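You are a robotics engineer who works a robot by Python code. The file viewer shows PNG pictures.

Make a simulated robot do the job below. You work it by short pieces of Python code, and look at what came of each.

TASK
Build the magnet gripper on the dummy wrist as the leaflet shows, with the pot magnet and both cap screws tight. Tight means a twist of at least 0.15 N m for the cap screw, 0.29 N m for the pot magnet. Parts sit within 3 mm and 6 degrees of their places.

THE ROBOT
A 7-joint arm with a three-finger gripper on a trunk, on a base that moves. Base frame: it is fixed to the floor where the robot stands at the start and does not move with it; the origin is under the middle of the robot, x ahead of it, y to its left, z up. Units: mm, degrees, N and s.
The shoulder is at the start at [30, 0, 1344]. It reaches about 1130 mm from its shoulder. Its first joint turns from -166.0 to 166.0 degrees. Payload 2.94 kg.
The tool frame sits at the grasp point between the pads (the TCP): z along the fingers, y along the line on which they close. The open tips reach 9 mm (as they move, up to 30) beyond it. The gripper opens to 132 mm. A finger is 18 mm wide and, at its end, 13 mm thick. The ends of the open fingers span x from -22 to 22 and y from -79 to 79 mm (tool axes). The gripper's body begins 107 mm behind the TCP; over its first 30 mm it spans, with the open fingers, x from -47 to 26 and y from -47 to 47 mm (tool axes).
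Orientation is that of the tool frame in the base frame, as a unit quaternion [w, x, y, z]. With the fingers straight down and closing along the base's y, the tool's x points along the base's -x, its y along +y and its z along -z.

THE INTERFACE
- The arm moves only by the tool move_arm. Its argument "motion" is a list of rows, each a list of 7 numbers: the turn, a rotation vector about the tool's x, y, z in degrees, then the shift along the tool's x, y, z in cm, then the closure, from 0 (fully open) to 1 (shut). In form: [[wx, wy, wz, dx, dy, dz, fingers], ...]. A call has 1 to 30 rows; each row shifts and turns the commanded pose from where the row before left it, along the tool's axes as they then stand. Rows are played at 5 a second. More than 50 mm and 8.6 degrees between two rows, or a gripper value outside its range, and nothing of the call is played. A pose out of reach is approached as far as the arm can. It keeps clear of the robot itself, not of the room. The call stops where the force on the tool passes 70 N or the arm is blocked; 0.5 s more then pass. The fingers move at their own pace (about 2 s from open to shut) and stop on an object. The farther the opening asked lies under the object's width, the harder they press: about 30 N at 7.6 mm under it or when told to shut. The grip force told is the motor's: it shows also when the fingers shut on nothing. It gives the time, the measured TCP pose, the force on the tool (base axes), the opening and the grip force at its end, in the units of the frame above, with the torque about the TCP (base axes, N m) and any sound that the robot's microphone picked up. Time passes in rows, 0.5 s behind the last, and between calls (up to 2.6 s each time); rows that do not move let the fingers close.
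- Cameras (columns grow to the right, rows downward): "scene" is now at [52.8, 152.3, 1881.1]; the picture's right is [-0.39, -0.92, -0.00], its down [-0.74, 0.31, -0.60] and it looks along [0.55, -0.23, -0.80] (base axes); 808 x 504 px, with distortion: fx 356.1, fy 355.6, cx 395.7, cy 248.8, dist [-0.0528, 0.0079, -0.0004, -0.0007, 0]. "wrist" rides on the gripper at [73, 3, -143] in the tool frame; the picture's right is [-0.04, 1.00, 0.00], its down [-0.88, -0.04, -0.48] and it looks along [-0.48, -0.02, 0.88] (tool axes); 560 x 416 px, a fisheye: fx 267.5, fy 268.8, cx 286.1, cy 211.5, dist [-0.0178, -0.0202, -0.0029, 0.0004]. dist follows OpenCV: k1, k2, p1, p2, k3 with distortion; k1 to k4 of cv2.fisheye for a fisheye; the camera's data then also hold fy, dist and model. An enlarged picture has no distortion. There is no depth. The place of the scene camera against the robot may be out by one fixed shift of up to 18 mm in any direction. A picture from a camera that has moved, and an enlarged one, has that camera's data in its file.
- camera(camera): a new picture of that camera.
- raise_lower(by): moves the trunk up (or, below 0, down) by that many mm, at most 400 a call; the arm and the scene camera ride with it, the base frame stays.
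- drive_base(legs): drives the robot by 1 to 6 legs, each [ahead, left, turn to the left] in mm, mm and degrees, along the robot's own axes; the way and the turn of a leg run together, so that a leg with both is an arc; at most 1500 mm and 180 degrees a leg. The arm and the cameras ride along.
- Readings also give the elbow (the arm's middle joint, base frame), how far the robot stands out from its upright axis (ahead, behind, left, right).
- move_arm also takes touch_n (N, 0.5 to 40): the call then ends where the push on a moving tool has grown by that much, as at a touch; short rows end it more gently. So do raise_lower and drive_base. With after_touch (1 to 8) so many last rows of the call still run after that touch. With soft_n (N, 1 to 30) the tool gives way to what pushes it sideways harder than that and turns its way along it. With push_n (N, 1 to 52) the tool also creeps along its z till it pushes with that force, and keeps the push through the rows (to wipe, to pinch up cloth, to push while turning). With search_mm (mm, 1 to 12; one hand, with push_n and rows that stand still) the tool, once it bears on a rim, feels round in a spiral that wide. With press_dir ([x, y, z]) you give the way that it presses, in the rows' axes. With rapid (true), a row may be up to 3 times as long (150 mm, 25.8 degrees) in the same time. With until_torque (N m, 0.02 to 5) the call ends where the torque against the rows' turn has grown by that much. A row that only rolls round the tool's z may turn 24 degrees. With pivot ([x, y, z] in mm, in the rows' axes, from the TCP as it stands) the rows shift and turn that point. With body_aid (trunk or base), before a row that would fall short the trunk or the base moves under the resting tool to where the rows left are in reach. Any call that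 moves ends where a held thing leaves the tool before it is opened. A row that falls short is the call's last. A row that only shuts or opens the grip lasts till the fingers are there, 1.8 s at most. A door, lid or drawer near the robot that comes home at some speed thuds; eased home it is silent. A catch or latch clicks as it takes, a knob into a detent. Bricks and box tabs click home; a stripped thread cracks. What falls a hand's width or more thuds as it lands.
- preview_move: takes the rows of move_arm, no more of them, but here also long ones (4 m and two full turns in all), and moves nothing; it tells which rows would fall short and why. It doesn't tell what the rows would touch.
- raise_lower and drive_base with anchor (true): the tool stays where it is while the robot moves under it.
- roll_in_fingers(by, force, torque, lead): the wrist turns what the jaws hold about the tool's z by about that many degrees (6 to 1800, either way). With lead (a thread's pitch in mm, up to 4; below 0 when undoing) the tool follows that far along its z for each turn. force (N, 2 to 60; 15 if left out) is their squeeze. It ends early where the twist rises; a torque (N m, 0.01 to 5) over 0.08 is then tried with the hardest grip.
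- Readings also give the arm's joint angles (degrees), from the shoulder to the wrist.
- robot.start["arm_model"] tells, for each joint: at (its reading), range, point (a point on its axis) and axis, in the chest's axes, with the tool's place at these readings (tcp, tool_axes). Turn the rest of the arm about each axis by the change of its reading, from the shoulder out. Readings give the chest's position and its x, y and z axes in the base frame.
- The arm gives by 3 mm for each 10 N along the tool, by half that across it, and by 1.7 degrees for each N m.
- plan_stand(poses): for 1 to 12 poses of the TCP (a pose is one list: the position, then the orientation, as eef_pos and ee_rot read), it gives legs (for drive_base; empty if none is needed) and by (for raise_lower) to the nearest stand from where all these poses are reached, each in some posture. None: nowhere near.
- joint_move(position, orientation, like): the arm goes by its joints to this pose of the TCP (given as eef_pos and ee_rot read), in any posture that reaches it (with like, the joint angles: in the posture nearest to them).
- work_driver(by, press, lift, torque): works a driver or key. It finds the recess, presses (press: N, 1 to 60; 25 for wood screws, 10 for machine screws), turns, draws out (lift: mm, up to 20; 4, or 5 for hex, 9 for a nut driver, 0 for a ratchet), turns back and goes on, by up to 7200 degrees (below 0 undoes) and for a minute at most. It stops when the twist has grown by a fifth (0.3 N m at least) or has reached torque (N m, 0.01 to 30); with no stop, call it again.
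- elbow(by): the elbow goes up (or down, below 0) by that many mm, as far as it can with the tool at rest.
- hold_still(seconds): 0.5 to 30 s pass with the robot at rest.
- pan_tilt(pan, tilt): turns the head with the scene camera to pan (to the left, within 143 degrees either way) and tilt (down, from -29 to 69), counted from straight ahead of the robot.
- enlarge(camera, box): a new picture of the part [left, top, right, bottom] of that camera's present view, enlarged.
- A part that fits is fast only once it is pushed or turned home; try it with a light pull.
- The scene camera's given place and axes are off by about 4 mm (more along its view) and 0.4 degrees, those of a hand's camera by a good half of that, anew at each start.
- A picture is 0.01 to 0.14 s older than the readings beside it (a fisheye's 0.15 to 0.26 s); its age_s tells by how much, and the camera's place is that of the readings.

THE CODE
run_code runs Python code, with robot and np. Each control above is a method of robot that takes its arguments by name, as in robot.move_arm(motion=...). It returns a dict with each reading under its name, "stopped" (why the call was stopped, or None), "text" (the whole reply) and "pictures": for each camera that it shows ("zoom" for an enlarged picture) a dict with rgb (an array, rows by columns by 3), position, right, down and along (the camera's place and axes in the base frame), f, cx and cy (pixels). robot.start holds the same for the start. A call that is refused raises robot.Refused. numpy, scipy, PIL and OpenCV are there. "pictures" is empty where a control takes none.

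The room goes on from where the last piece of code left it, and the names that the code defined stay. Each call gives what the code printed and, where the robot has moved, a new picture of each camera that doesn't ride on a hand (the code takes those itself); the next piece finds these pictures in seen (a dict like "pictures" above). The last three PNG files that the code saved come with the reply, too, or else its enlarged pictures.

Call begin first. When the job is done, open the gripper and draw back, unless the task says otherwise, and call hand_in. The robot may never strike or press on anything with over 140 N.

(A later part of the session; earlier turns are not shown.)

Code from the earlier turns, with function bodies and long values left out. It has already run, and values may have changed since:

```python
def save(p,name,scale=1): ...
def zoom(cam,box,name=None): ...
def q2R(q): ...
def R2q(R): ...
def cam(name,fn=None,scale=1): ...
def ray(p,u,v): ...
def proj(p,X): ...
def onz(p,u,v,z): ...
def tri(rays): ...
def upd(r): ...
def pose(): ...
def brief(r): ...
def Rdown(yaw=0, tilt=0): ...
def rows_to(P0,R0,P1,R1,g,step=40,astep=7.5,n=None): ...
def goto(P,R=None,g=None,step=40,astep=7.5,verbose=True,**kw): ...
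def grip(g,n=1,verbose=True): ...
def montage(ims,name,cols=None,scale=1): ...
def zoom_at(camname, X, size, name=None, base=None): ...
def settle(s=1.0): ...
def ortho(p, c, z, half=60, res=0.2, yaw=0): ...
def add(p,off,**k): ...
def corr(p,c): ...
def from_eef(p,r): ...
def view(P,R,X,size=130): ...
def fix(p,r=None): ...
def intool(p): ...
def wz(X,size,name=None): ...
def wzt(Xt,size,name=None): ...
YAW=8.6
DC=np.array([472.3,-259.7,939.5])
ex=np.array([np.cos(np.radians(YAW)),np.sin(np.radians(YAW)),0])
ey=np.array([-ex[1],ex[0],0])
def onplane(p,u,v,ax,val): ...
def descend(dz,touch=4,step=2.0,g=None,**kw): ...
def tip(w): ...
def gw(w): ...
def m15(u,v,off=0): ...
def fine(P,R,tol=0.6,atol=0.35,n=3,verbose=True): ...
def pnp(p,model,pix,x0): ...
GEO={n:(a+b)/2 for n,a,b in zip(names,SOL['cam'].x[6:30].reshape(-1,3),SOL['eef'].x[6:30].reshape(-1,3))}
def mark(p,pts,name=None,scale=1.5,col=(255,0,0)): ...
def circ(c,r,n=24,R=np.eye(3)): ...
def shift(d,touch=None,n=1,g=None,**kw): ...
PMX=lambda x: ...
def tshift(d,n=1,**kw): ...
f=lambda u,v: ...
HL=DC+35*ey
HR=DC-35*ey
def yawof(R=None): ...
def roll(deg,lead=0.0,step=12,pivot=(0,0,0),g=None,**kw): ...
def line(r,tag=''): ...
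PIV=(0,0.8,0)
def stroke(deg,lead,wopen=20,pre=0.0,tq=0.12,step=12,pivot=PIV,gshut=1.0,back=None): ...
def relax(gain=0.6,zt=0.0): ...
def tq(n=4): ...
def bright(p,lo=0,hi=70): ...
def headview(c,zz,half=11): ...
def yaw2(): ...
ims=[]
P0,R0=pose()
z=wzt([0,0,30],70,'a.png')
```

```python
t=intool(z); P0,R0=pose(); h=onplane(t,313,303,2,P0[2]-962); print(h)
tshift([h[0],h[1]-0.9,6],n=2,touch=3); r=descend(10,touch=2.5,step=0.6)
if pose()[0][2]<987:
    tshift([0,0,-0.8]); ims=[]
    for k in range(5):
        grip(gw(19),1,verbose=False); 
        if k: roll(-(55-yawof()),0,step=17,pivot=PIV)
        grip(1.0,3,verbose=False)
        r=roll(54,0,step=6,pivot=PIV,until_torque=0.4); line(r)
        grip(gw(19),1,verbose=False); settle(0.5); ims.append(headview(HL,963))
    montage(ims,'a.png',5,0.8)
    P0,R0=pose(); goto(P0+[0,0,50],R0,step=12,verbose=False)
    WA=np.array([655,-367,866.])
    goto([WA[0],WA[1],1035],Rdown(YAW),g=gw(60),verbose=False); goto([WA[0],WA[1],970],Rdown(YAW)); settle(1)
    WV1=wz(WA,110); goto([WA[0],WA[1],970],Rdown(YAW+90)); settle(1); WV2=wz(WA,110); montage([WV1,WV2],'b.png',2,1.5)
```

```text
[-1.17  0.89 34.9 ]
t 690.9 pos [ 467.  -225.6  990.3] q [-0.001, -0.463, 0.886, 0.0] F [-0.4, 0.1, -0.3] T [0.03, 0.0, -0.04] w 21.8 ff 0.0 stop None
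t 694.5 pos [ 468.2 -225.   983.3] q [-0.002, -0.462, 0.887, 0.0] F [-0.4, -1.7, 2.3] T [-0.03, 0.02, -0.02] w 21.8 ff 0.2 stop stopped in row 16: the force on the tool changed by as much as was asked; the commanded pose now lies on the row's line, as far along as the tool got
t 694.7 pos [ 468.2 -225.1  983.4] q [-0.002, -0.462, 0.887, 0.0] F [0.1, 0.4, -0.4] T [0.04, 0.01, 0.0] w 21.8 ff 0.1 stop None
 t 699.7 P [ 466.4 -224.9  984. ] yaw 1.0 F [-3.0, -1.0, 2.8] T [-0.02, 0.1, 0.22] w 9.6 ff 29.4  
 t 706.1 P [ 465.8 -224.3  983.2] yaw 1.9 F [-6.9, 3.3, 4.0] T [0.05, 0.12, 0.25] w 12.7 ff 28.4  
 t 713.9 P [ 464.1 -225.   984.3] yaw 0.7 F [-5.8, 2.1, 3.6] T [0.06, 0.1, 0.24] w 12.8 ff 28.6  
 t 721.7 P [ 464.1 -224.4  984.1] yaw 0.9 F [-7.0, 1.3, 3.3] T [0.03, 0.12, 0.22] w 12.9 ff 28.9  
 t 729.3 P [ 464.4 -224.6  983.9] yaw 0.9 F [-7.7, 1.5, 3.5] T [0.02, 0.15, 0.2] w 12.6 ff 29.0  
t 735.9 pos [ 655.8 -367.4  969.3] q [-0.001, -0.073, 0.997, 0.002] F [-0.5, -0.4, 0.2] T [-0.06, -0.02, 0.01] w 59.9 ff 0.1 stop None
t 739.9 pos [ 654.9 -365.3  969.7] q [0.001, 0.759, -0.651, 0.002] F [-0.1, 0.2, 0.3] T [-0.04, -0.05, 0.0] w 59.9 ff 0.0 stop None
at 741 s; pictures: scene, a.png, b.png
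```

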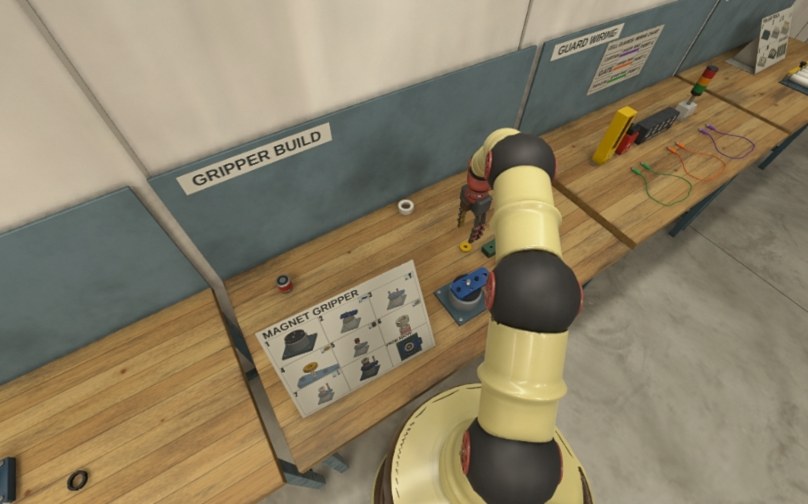

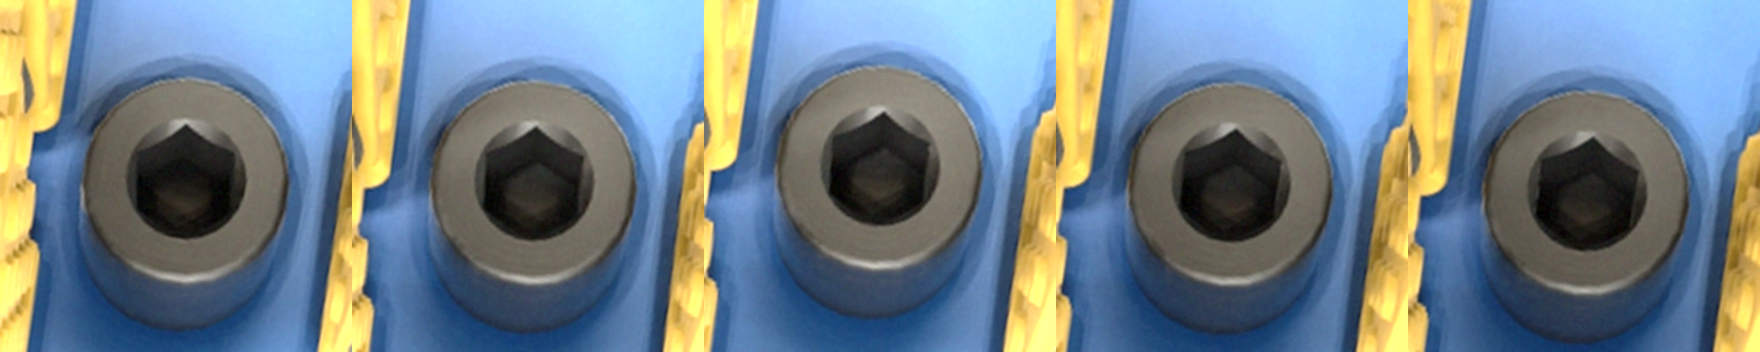

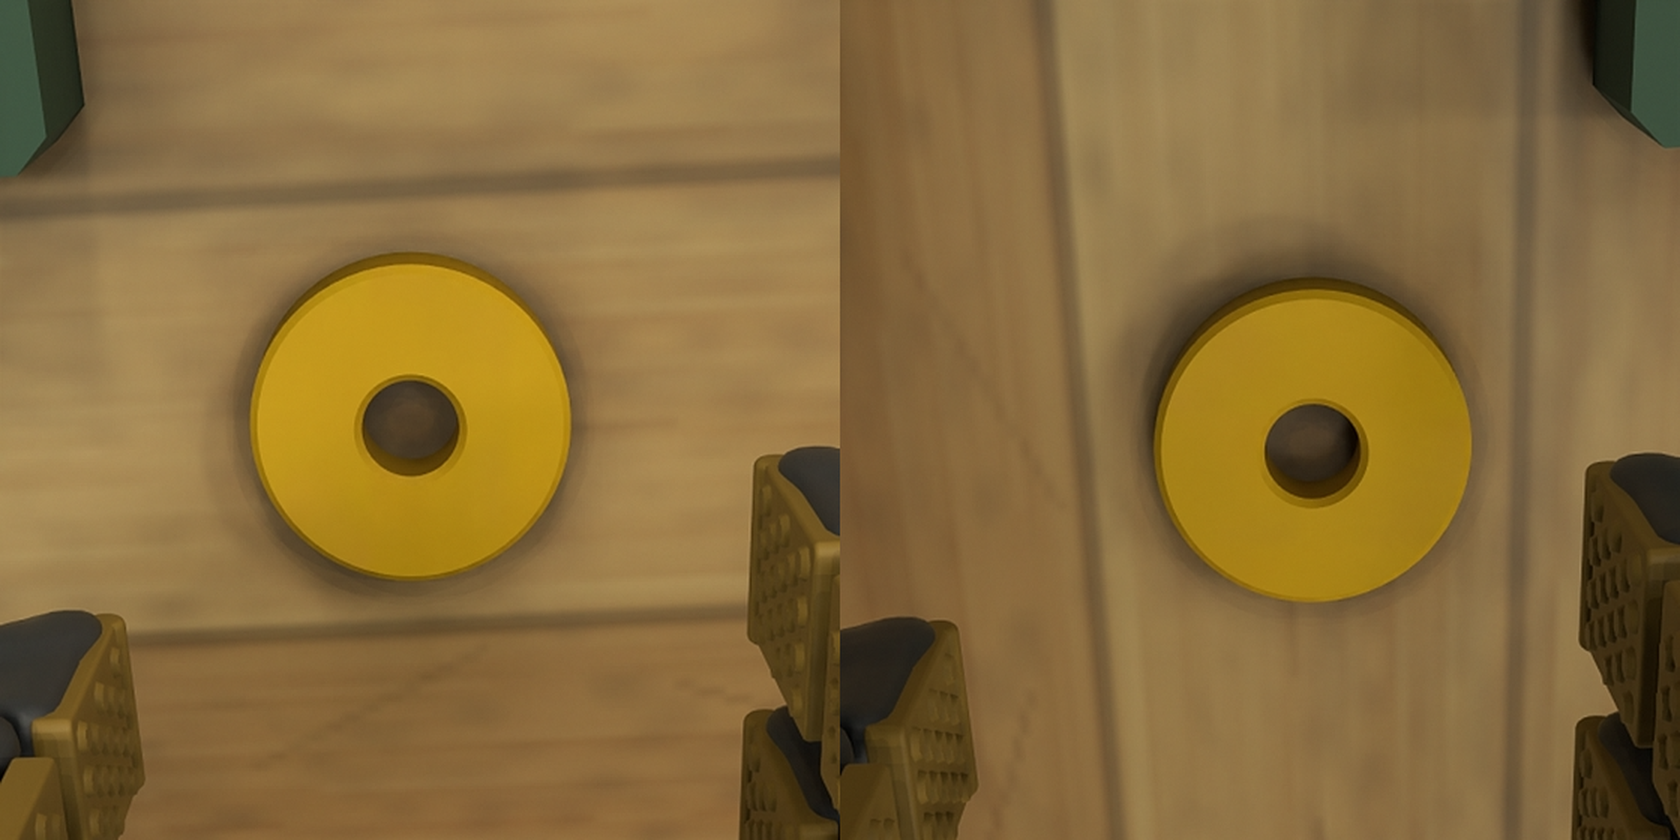

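```python
WA,e=tri([ray(WV1,*m15(411,428)),ray(WV2,*m15(1313,453,840))]); print(WA,e)
for zz in [WA[2],868]:
    print('OD',np.linalg.norm(onz(WV1,*m15(250,425),zz)-onz(WV1,*m15(571,420),zz)),'ID',np.linalg.norm(onz(WV1,*m15(362,428),zz)-onz(WV1,*m15(460,428),zz)))
Rp=Rdown(YAW+90)
goto([WA[0],WA[1],910],Rp,g=gw(56),step=15,touch_n=4); fine([WA[0],WA[1],910],Rp,n=1)
z=wzt([0,0,35],130); mark(z,np.vstack([circ(WA,20),circ(WA,6.3)]),'a.png')
```

```text
[ 649.57 -370.19  870.24] [0.37, 0.37]
OD 41.72637551530798 ID 12.754792876941417
OD 42.1133621757482 ID 12.873085794528851
t 743.8 pos [ 650.1 -370.   911.3] q [0.001, 0.759, -0.651, 0.001] F [0.1, 0.1, -0.6] T [-0.03, 0.0, 0.03] w 55.9 ff 0.2 stop None
at [ 650.3 -371.6  910.1] err [ 0.73 -1.41  0.1 ] aerr [ 0.    0.   -0.41] F [-0.33, 0.29, 0.19]
at 745 s; pictures: scene, a.png
```

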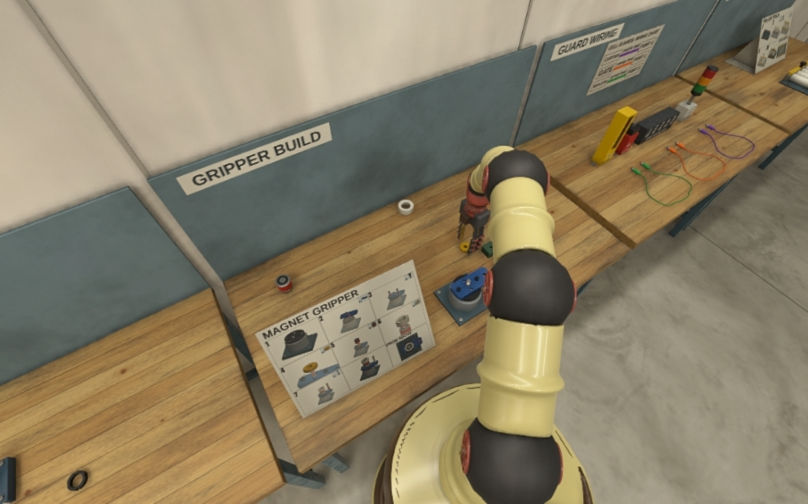

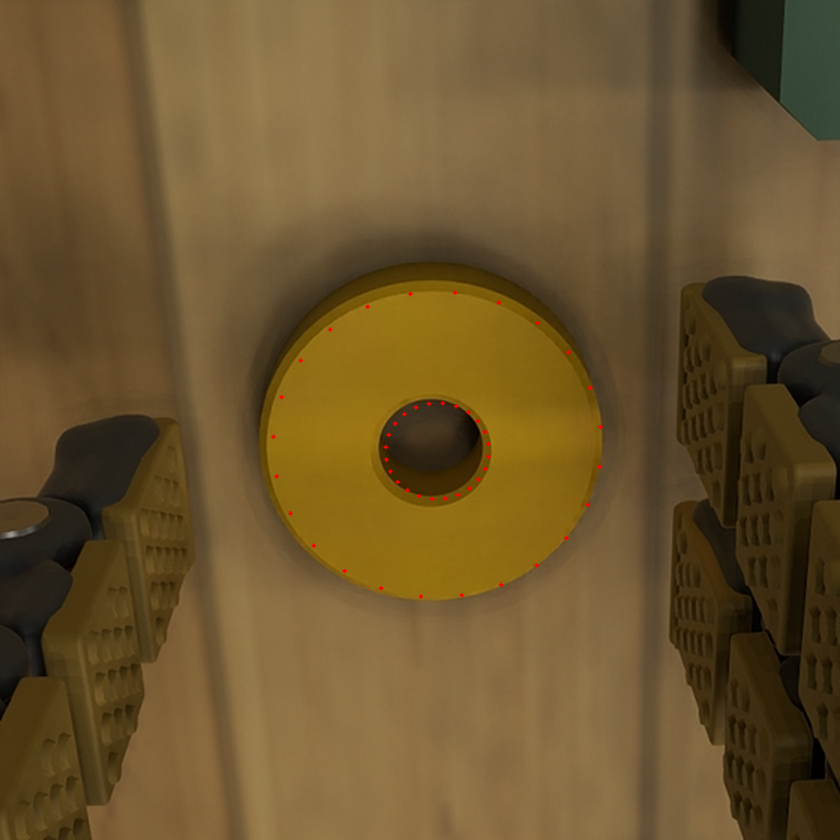

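```python
t=intool(z); P0,R0=pose(); h=onplane(t,*m15(431,451),2,P0[2]-869); print(h)
tshift([h[0],h[1],14],n=3,touch=4); r=descend(10,touch=2.5,step=0.8); tshift([0,0,-1.2])
if abs(pose()[0][2]-891)<3:
    grip(gw(47),1); grip(gw(33),3); r=settle(0.5); print(r['mean force'])
    P0,R0=pose(); r=goto(P0+[0,0,30],R0,step=5); settle(0.6)
WH=wzt([0,0,25],100,'a.png')
```

```text
[-1.43 -0.08 41.1 ]
t 746.5 pos [ 648.3 -369.4  895.9] q [0.001, 0.756, -0.655, -0.001] F [-0.1, 0.4, 0.7] T [0.0, -0.02, 0.01] w 55.9 ff 0.1 stop None
t 749.0 pos [ 648.7 -370.1  889. ] q [0.0, 0.756, -0.655, 0.0] F [-0.1, 0.0, 0.7] T [0.01, -0.04, -0.02] w 55.9 ff 0.1 stop stopped in row 10: the force on the tool changed by as much as was asked; the commanded pose now lies on the row's line, as far along as the tool got
t 749.7 pos [ 650.5 -370.   889.8] q [0.0, 0.756, -0.655, 0.0] F [-0.7, 0.5, 0.1] T [0.02, 0.0, 0.01] w 55.9 ff 0.2 stop None
t 750.5 pos [ 649.8 -370.5  889.6] q [0.001, 0.756, -0.655, -0.001] F [0.6, -0.7, -0.5] T [0.0, -0.02, 0.0] w 46.5 ff 0.0 stop None
t 751.6 pos [ 649.6 -370.6  889.7] q [-0.001, 0.756, -0.655, 0.002] F [0.1, -0.4, 0.9] T [0.02, -0.01, -0.03] w 40.9 ff 28.7 stop None
[0.28, -0.17, 0.79]
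t 753.8 pos [ 649.8 -370.   920.7] q [-0.002, 0.756, -0.655, 0.002] F [-0.1, 0.0, -0.6] T [-0.01, 0.0, 0.01] w 40.9 ff 29.0 stop None
at 754 s; pictures: scene, a.png
```

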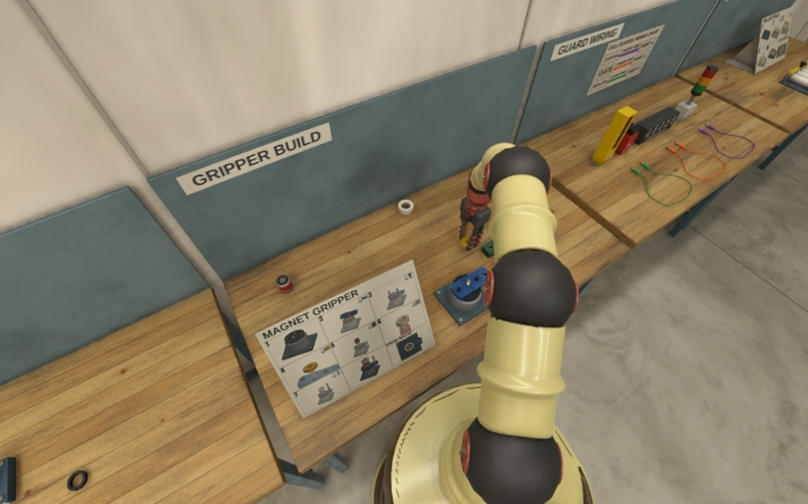

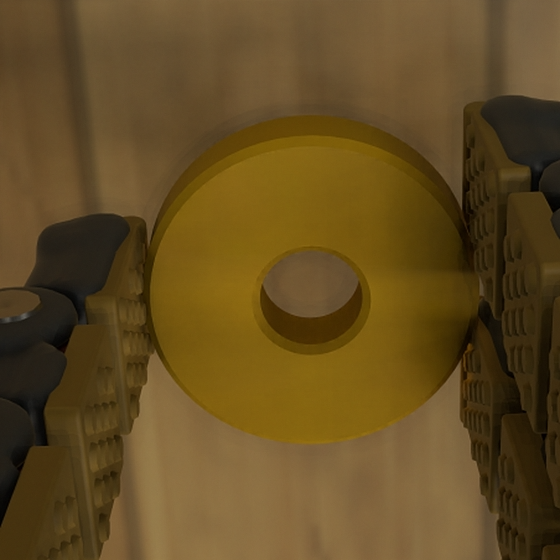

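```python
t=intool(WH); wh=onplane(t,311,300,2,22.5); print(wh, np.linalg.norm(onplane(t,149,292,2,23.3)-onplane(t,479,285,2,23.3)))
goto([649,-370,1040],Rp,verbose=False); Pt=DC-Rp@np.array([wh[0],wh[1],0]); Pt[2]=1040
goto(Pt,Rp,step=30,verbose=False); Pt[2]=1011; goto(Pt,Rp,step=8,touch_n=3); fine(Pt,Rp,n=2)
SH=DC-67.5*ey; SH[2]=954.5; STUD=DC+[0,0,37.5]
z=wzt([20,0,45],170); mark(z,np.vstack([circ(SH,7),circ(STUD,5.5),circ(HR+[0,0,7],6.5),GEO['A'],GEO['C']]),'a.png',2)
```

```text
[-0.54  0.34 22.5 ] 41.57106279778418
t 759.2 pos [ 471.2 -259.7 1010.5] q [-0.001, 0.758, -0.652, 0.001] F [-0.6, -0.4, 0.3] T [-0.04, -0.01, 0.0] w 40.9 ff 28.9 stop None
at [ 474.1 -259.  1011.4] err [1.39 1.18 0.4 ] aerr [ 0.    0.   -0.41] F [0.06, 0.03, -0.2]
at 762 s; pictures: scene, a.png
```

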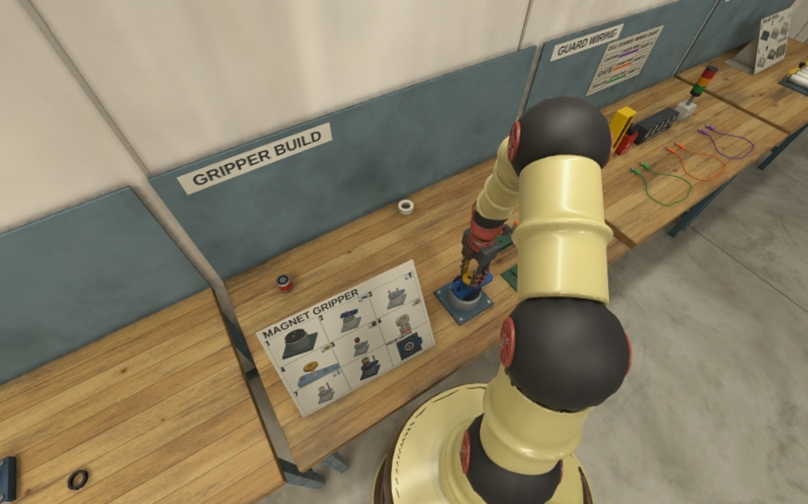

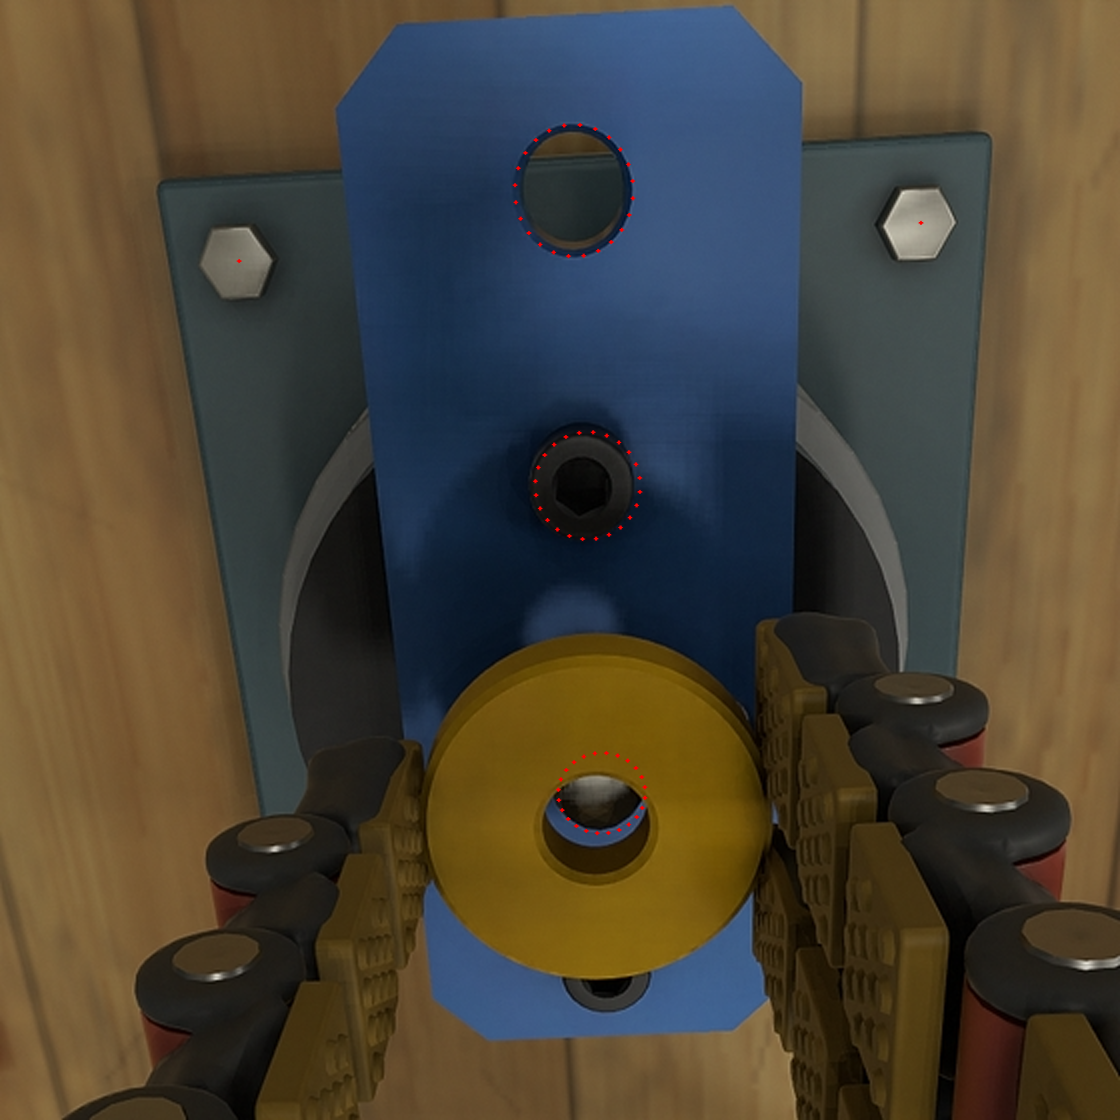

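```python
t=intool(z); P0,R0=pose(); h=onplane(t,(598+.5)/2-.5,(790+.5)/2-.5,2,P0[2]-977); print(h,wh)
tshift([h[0]-wh[0],h[1]-wh[1],0]); r=descend(30,touch=3.5,step=1.0); line(settle(0.6))
z=wzt([0,0,25],120,'a.png')
```

```text
[-0.64  0.68 34.4 ] [-0.54  0.34 22.5 ]
t 762.2 pos [ 472.1 -260.2 1010.5] q [-0.001, 0.757, -0.654, 0.001] F [0.1, -0.6, -0.2] T [-0.02, 0.01, -0.01] w 40.9 ff 29.0 stop None
t 764.6 pos [ 472.9 -261.1 1004. ] q [-0.001, 0.757, -0.654, 0.0] F [0.9, 2.7, -0.9] T [0.05, 0.02, -0.02] w 40.9 ff 28.8 stop stopped in row 10: the force on the tool changed by as much as was asked; the commanded pose now lies on the row's line, as far along as the tool got
 t 765.2 P [ 472.9 -261.1 1004.1] yaw 98.2 F [0.02, 2.55, -0.88] T [0.08, 0.0, 0.02] w 40.9 ff 29.4
at 765 s; pictures: scene, a.png
```

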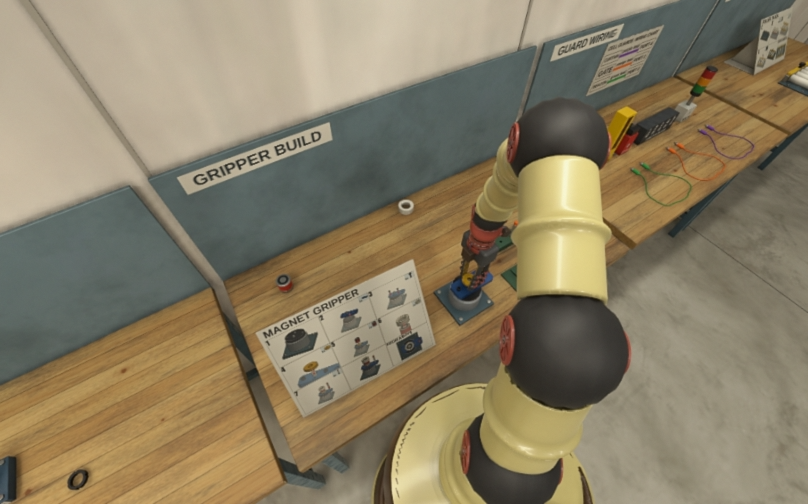

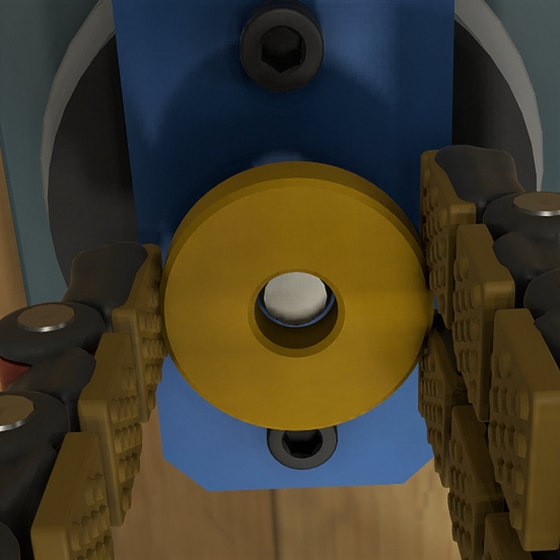

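```python
shift([0,0.7,0]); r=descend(24,touch=5,step=1.0); line(settle(0.6))
z=wzt([0,0,25],120,'a.png')
```

```text
t 765.5 pos [ 472.9 -261.1 1004.2] q [-0.001, 0.756, -0.655, 0.0] F [-0.7, 2.4, -0.3] T [0.06, 0.01, -0.01] w 40.9 ff 29.5 stop None
t 769.3 pos [ 472.9 -260.1  992.4] q [-0.001, 0.757, -0.654, 0.0] F [-0.9, 2.8, -0.2] T [0.03, 0.06, 0.01] w 40.9 ff 28.5 stop stopped in row 16: the force on the tool changed by as much as was asked; the commanded pose now lies on the row's line, as far along as the tool got
 t 769.9 P [ 472.9 -260.1  992.4] yaw 98.2 F [-0.38, 2.01, -0.17] T [0.09, 0.02, 0.03] w 40.9 ff 29.1
at 770 s; pictures: scene, a.png
```

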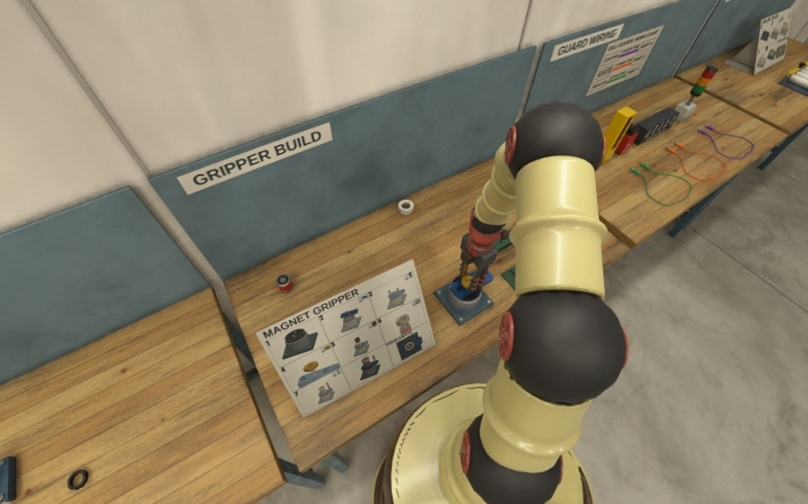

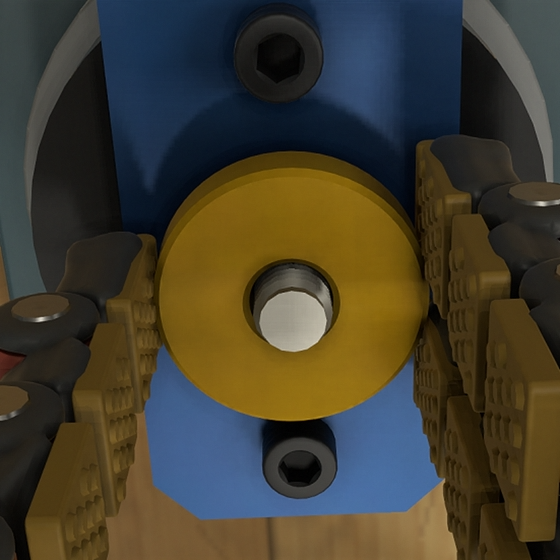

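```python
shift([0,0.6,0]); r=descend(13,touch=8,step=0.8); line(settle(0.6))
z=wzt([0,0,25],120,'a.png')
```

```text
t 770.5 pos [ 473.7 -259.3  990.5] q [0.0, 0.756, -0.655, 0.0] F [-0.1, -0.3, 0.1] T [0.03, -0.04, -0.01] w 40.9 ff 28.9 stop None
t 773.6 pos [ 473.4 -258.   983.5] q [0.0, 0.757, -0.654, 0.0] F [-1.4, -0.3, 0.5] T [-0.01, 0.07, -0.03] w 40.9 ff 29.0 stop stopped in row 13: the force on the tool changed by as much as was asked; the commanded pose now lies on the row's line, as far along as the tool got
 t 774.2 P [ 473.3 -258.3  983.6] yaw 98.2 F [-1.44, 0.63, -0.45] T [0.03, 0.03, -0.01] w 40.9 ff 29.0
at 774 s; pictures: scene, a.png
```

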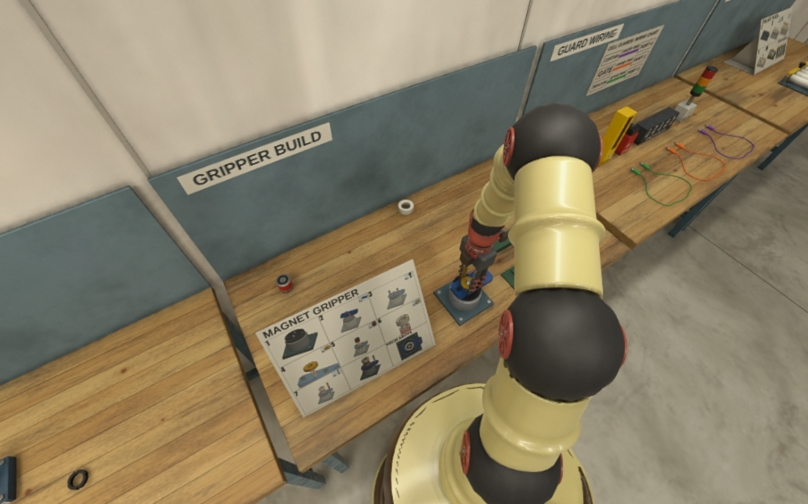

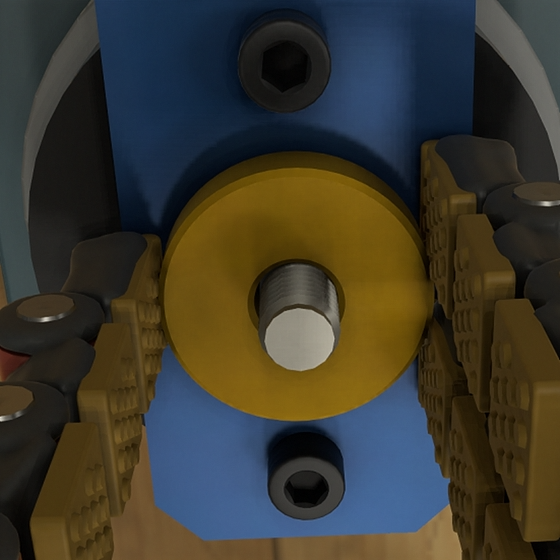

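```python
tshift([0,0,-0.5]); grip(gw(56),2); P0,R0=pose(); goto(P0+[0,0,55],R0,step=10,verbose=False); settle(0.5)
V4=wz(DC+[0,-10,20],150)
goto([740,-260,1040],Rdown(YAW),g=gw(70),verbose=False); settle(1)
RG1=wz([925,-250,875],130); w1=fix(cam('wrist'))
goto([760,0,1040],Rdown(YAW),verbose=False); r=goto([730,250,1020],Rdown(YAW)); settle(1)
MG1=wz([765,262,885],130); w2=fix(cam('wrist'))
montage([V4,RG1,MG1],'a.png',3); montage([w1,w2],'b.png',2,1.5)
```

```text
t 774.8 pos [ 473.  -258.5  983.8] q [-0.001, 0.756, -0.655, 0.001] F [-0.7, 1.7, -1.4] T [0.03, -0.03, 0.0] w 40.9 ff 28.7 stop None
t 775.9 pos [ 472.  -258.4  985.4] q [-0.001, 0.756, -0.655, 0.0] F [0.7, -0.3, 0.5] T [0.01, 0.01, 0.0] w 55.7 ff 0.2 stop None
t 787.0 pos [ 731.4  246.6 1017.5] q [0.001, -0.072, 0.997, 0.001] F [0.5, 0.3, -0.3] T [0.01, -0.03, -0.01] w 69.8 ff 0.0 stop None
at 788 s; pictures: scene, a.png, b.png
```

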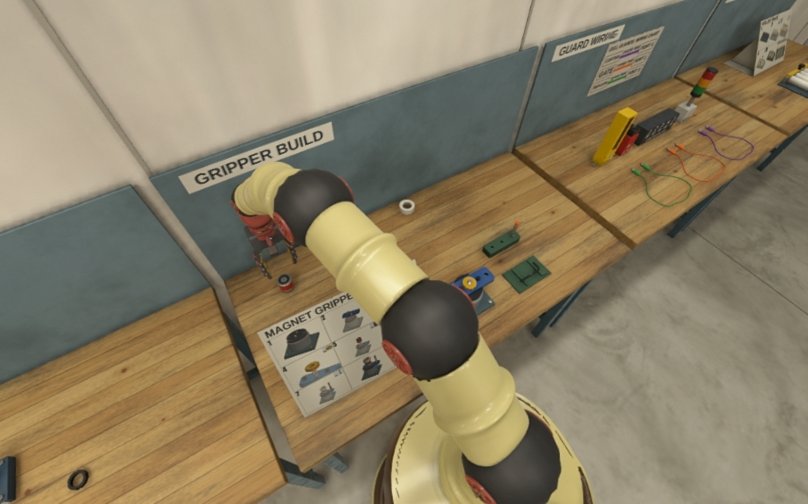

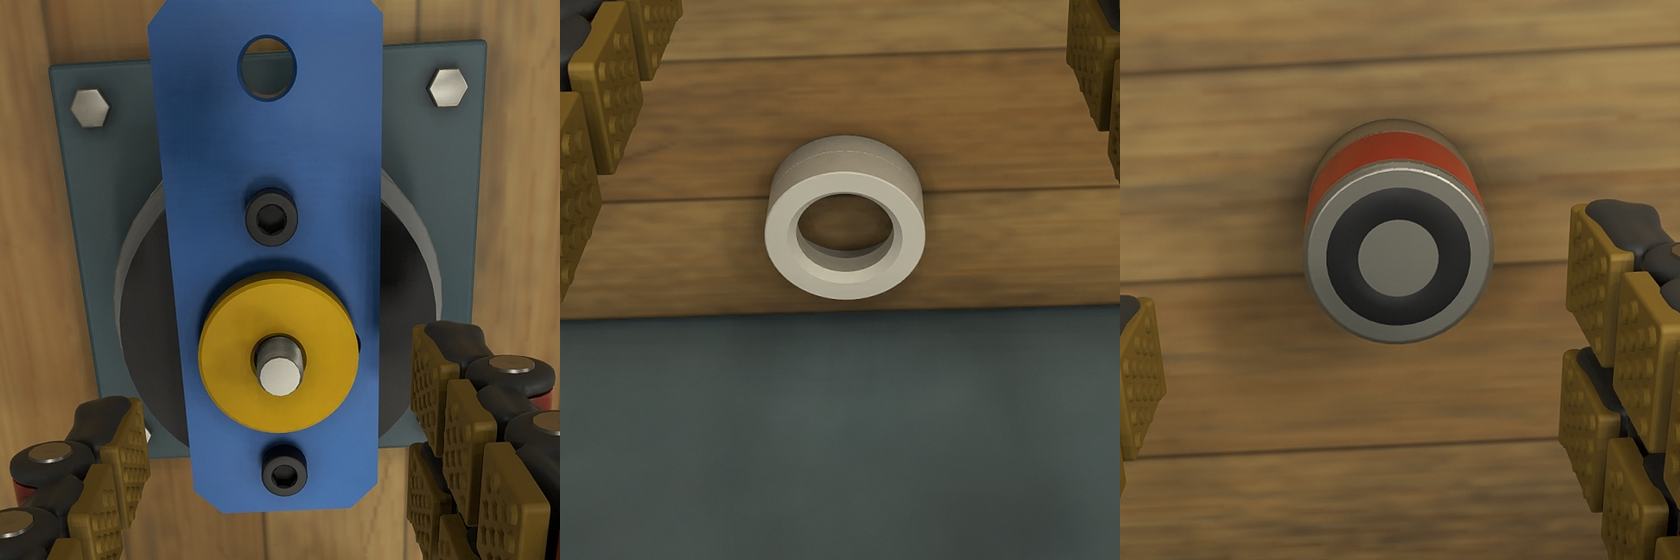

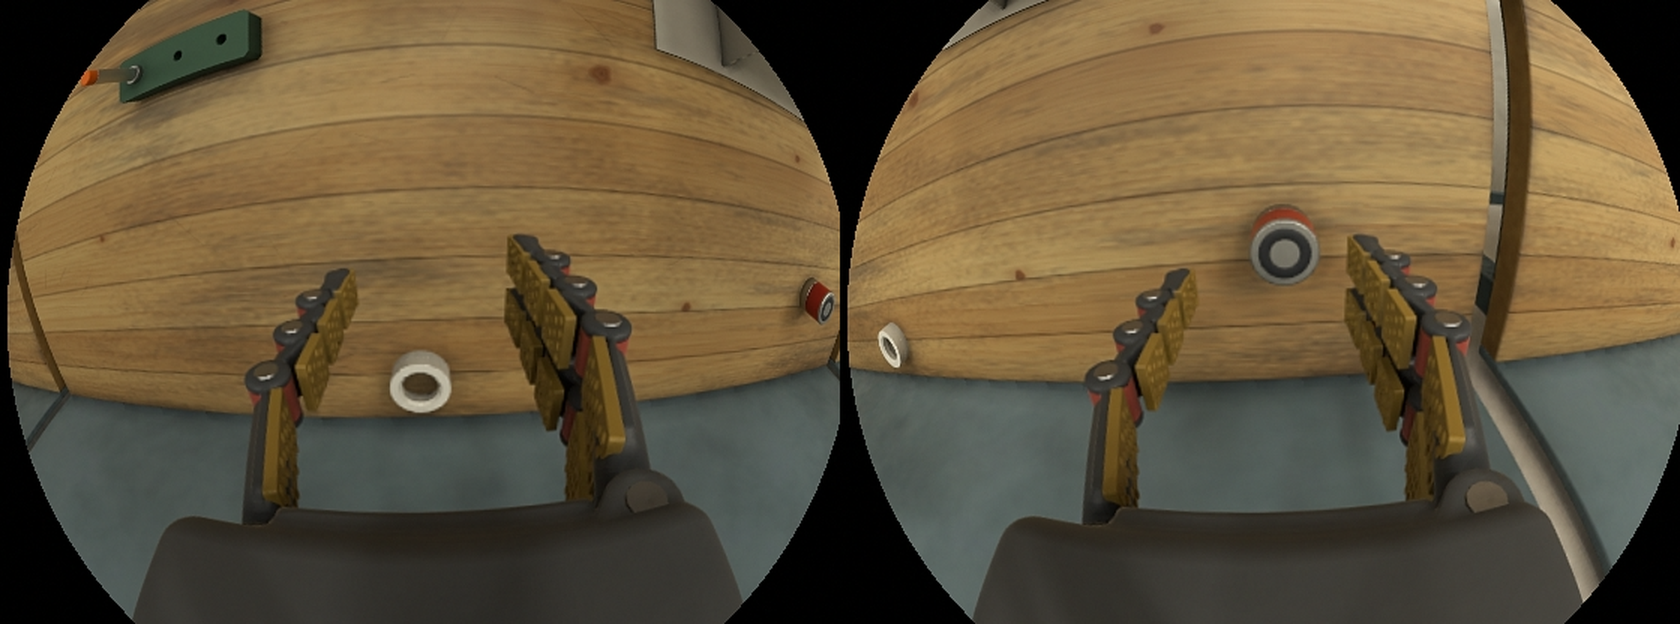

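```python
for u,v in [(0,319),(280,313),(559,305)]: X=onz(RG1,u,v,860); print('panel',X,X@ex)
for u,v in [(1100,378),(1280,380),(1400,372)]: X=onz(w2,*m15(u,v,840),860); print('panel',X,X@ex)
X=onz(RG1,845-560,236,884); print('ring',X,X@ex)
goto([735,200,1000],Rdown(YAW)); settle(1); MG2=wz([752,262,890],130,'a.png')
```

```text
panel [ 979.9  -361.89  860.  ] 914.7714904223634
panel [ 963.89 -248.8   860.  ] 915.8524177933333
panel [ 947.03 -137.32  860.  ] 915.8470684507807
panel [905.61  92.85 860.  ] 909.3067994137741
panel [885.09 272.62 860.  ] 915.9042882425938
panel [866.6  388.08 860.  ] 914.8908943259156
ring [ 905.5  -252.15  884.  ] 857.6163003736418
t 789.6 pos [ 735.   199.7 1001.8] q [-0.003, -0.073, 0.997, 0.001] F [-0.1, 0.2, 0.3] T [-0.04, 0.0, -0.01] w 69.8 ff 0.1 stop None
at 791 s; pictures: scene, a.png
```

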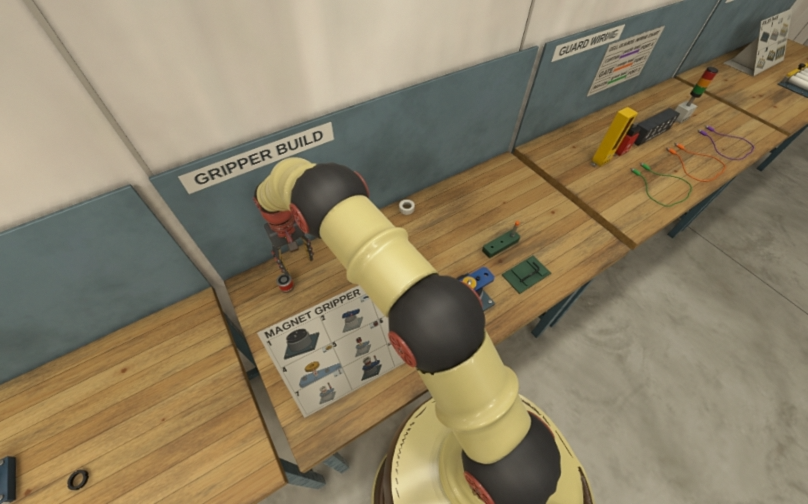

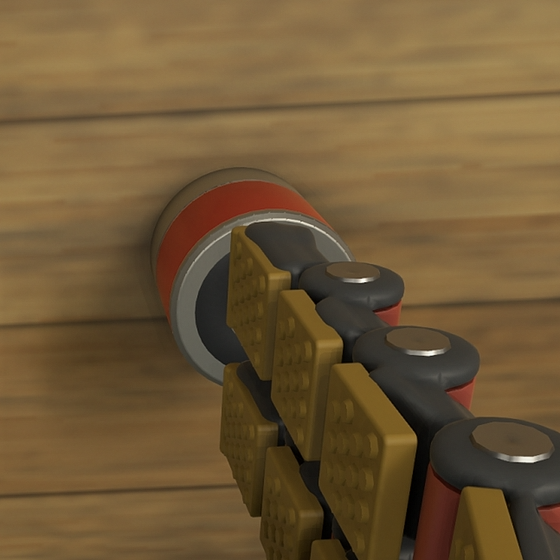

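```python
goto([775,305,985],Rdown(YAW),g=gw(100)); settle(1); MG2=wz([752,262,890],130,'a.png')
```

```text
t 792.4 pos [773.9 307.4 982.2] q [0.001, -0.077, 0.997, 0.0] F [0.8, -0.1, 0.9] T [-0.01, 0.0, -0.01] w 99.9 ff 0.1 stop None
at 793 s; pictures: scene, a.png
```

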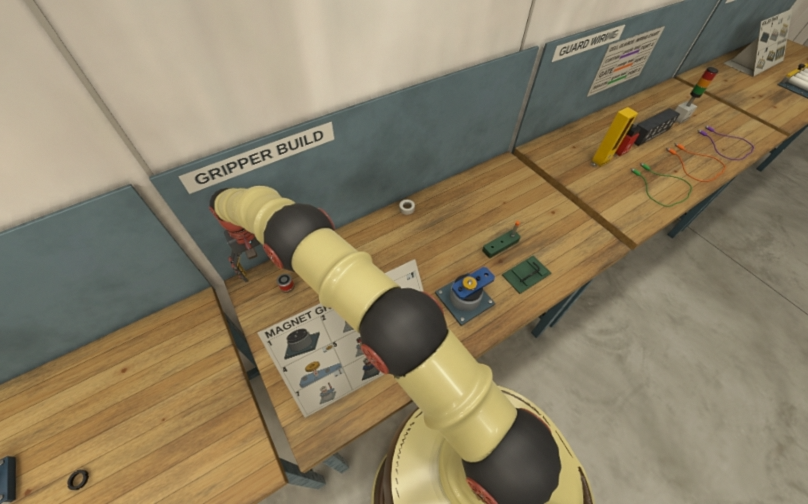

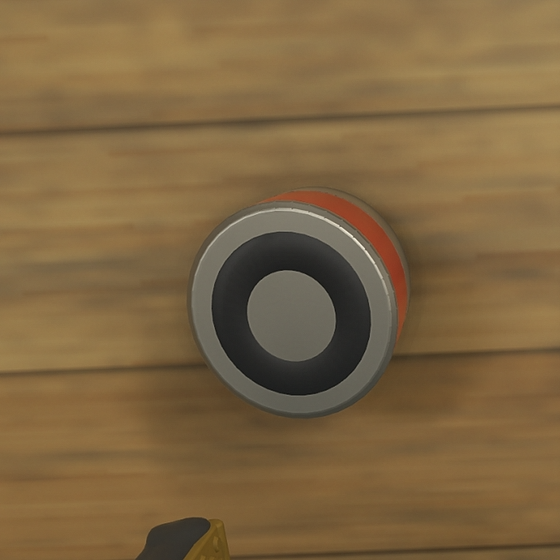

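```python
MG,e=tri([ray(MG1,279,258),ray(MG2,291,316)]); print(MG,e)
print('dia',np.linalg.norm(onz(MG1,184,252,MG[2]-1)-onz(MG1,374,248,MG[2]-1)))
X=onz(MG1,273,119,860.5); print('bottom near edge',X,(MG-X)@ex)
Rm=Rdown(YAW)
goto([MG[0],MG[1],945],Rm,g=gw(62),step=15,touch_n=4); fine([MG[0],MG[1],945],Rm,n=1)
z=wzt([0,0,45],130); mark(z,np.vstack([circ(MG,20),circ(MG,8.5)]),'a.png')
```

```text
[745.25 259.05 907.25] [0.04, 0.04]
dia 47.31625825306202
bottom near edge [721.67 256.36 860.5 ] 23.721237542508863
t 797.4 pos [745.9 258.6 947.3] q [-0.001, -0.076, 0.997, -0.001] F [0.1, -0.9, 0.6] T [0.01, -0.02, 0.06] w 61.6 ff 0.1 stop None
at [744.9 258.7 945.6] err [-0.35 -0.35  0.6 ] aerr [-0.12  0.11  0.12] F [-0.09, 0.32, -0.2]
at 799 s; pictures: scene, a.png
```

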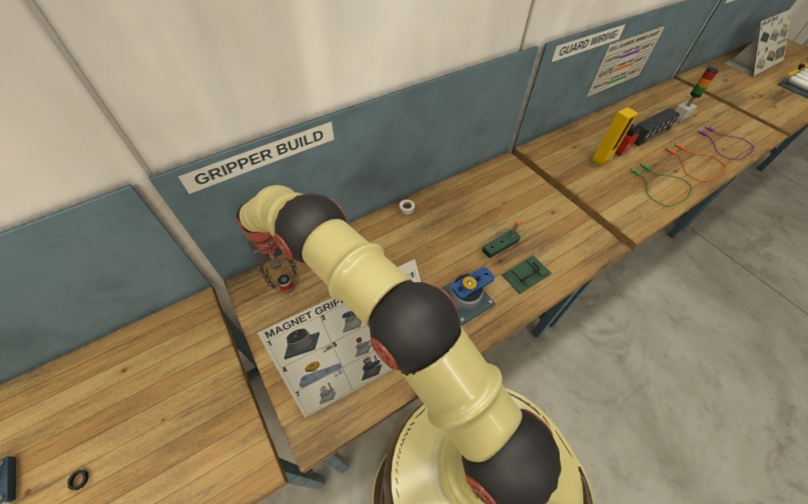

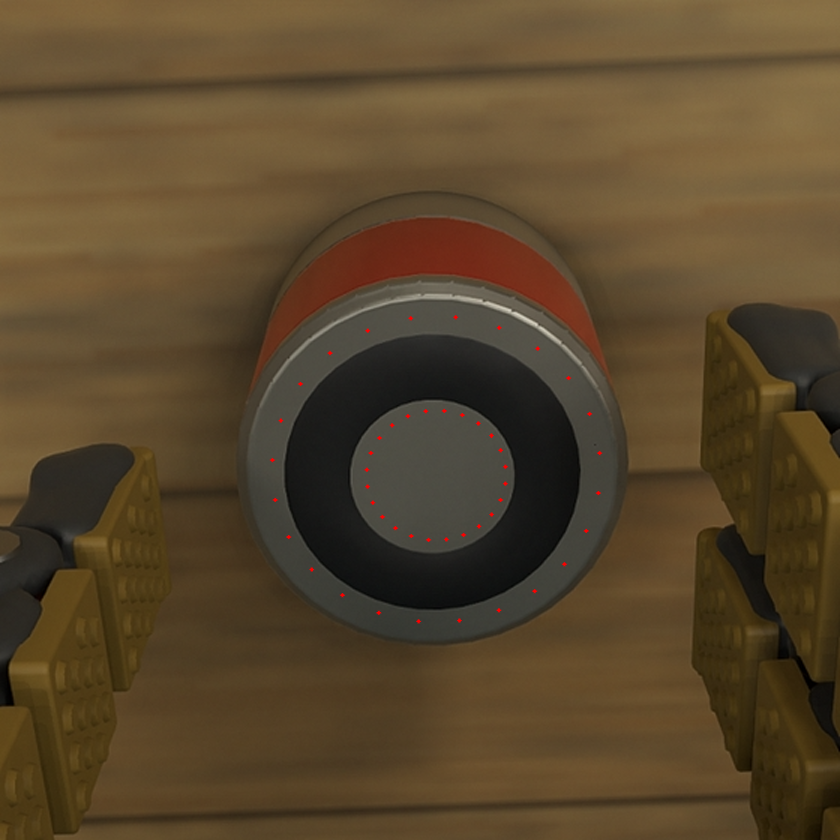

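```python
t=intool(z); P0,R0=pose(); h=onplane(t,*m15(432,476),2,P0[2]-906.8); print(h)
r=tshift([h[0],h[1],P0[2]-903.5],n=8,touch=4); settle(0.5)
if not r['stopped']:
    z=wzt([0,0,0],150); grip(gw(53),1); grip(gw(38),3); r=settle(0.5); line(r); ZMG=r['eef_pos'][2]
    P0,R0=pose(); r=goto(P0+[0,0,30],R0,step=5); line(settle(0.8))
MH=wzt([0,0,10],150); montage([z,MH],'a.png',2,1.5)
```

```text
[-0.31  0.13 38.8 ]
t 801.4 pos [745.7 258.5 902.1] q [-0.001, -0.076, 0.997, -0.001] F [-0.1, 0.4, 0.1] T [-0.04, 0.03, 0.0] w 61.6 ff 0.0 stop None
t 803.1 pos [745.4 258.1 901.9] q [-0.002, -0.076, 0.997, -0.001] F [0.1, 0.7, 0.1] T [-0.03, -0.03, -0.01] w 53.2 ff 0.0 stop None
t 804.5 pos [745.2 258.6 901.6] q [0.0, -0.076, 0.997, 0.003] F [-0.5, 0.1, 0.6] T [-0.06, 0.04, 0.01] w 47.2 ff 26.9 stop None
 t 805.0 P [745.2 258.6 901.6] yaw 8.7 F [-0.9, 0.37, -0.22] T [0.0, -0.02, 0.02] w 47.2 ff 26.5  
t 806.6 pos [745.  257.8 932.3] q [0.0, -0.076, 0.997, 0.002] F [-0.3, -0.1, -4.8] T [-0.04, 0.05, 0.02] w 47.2 ff 26.1 stop None
 t 807.4 P [745.2 257.9 932.2] yaw 8.7 F [0.08, -0.3, -5.31] T [0.04, 0.02, 0.03] w 47.2 ff 26.4
at 807 s; pictures: scene, a.png
```

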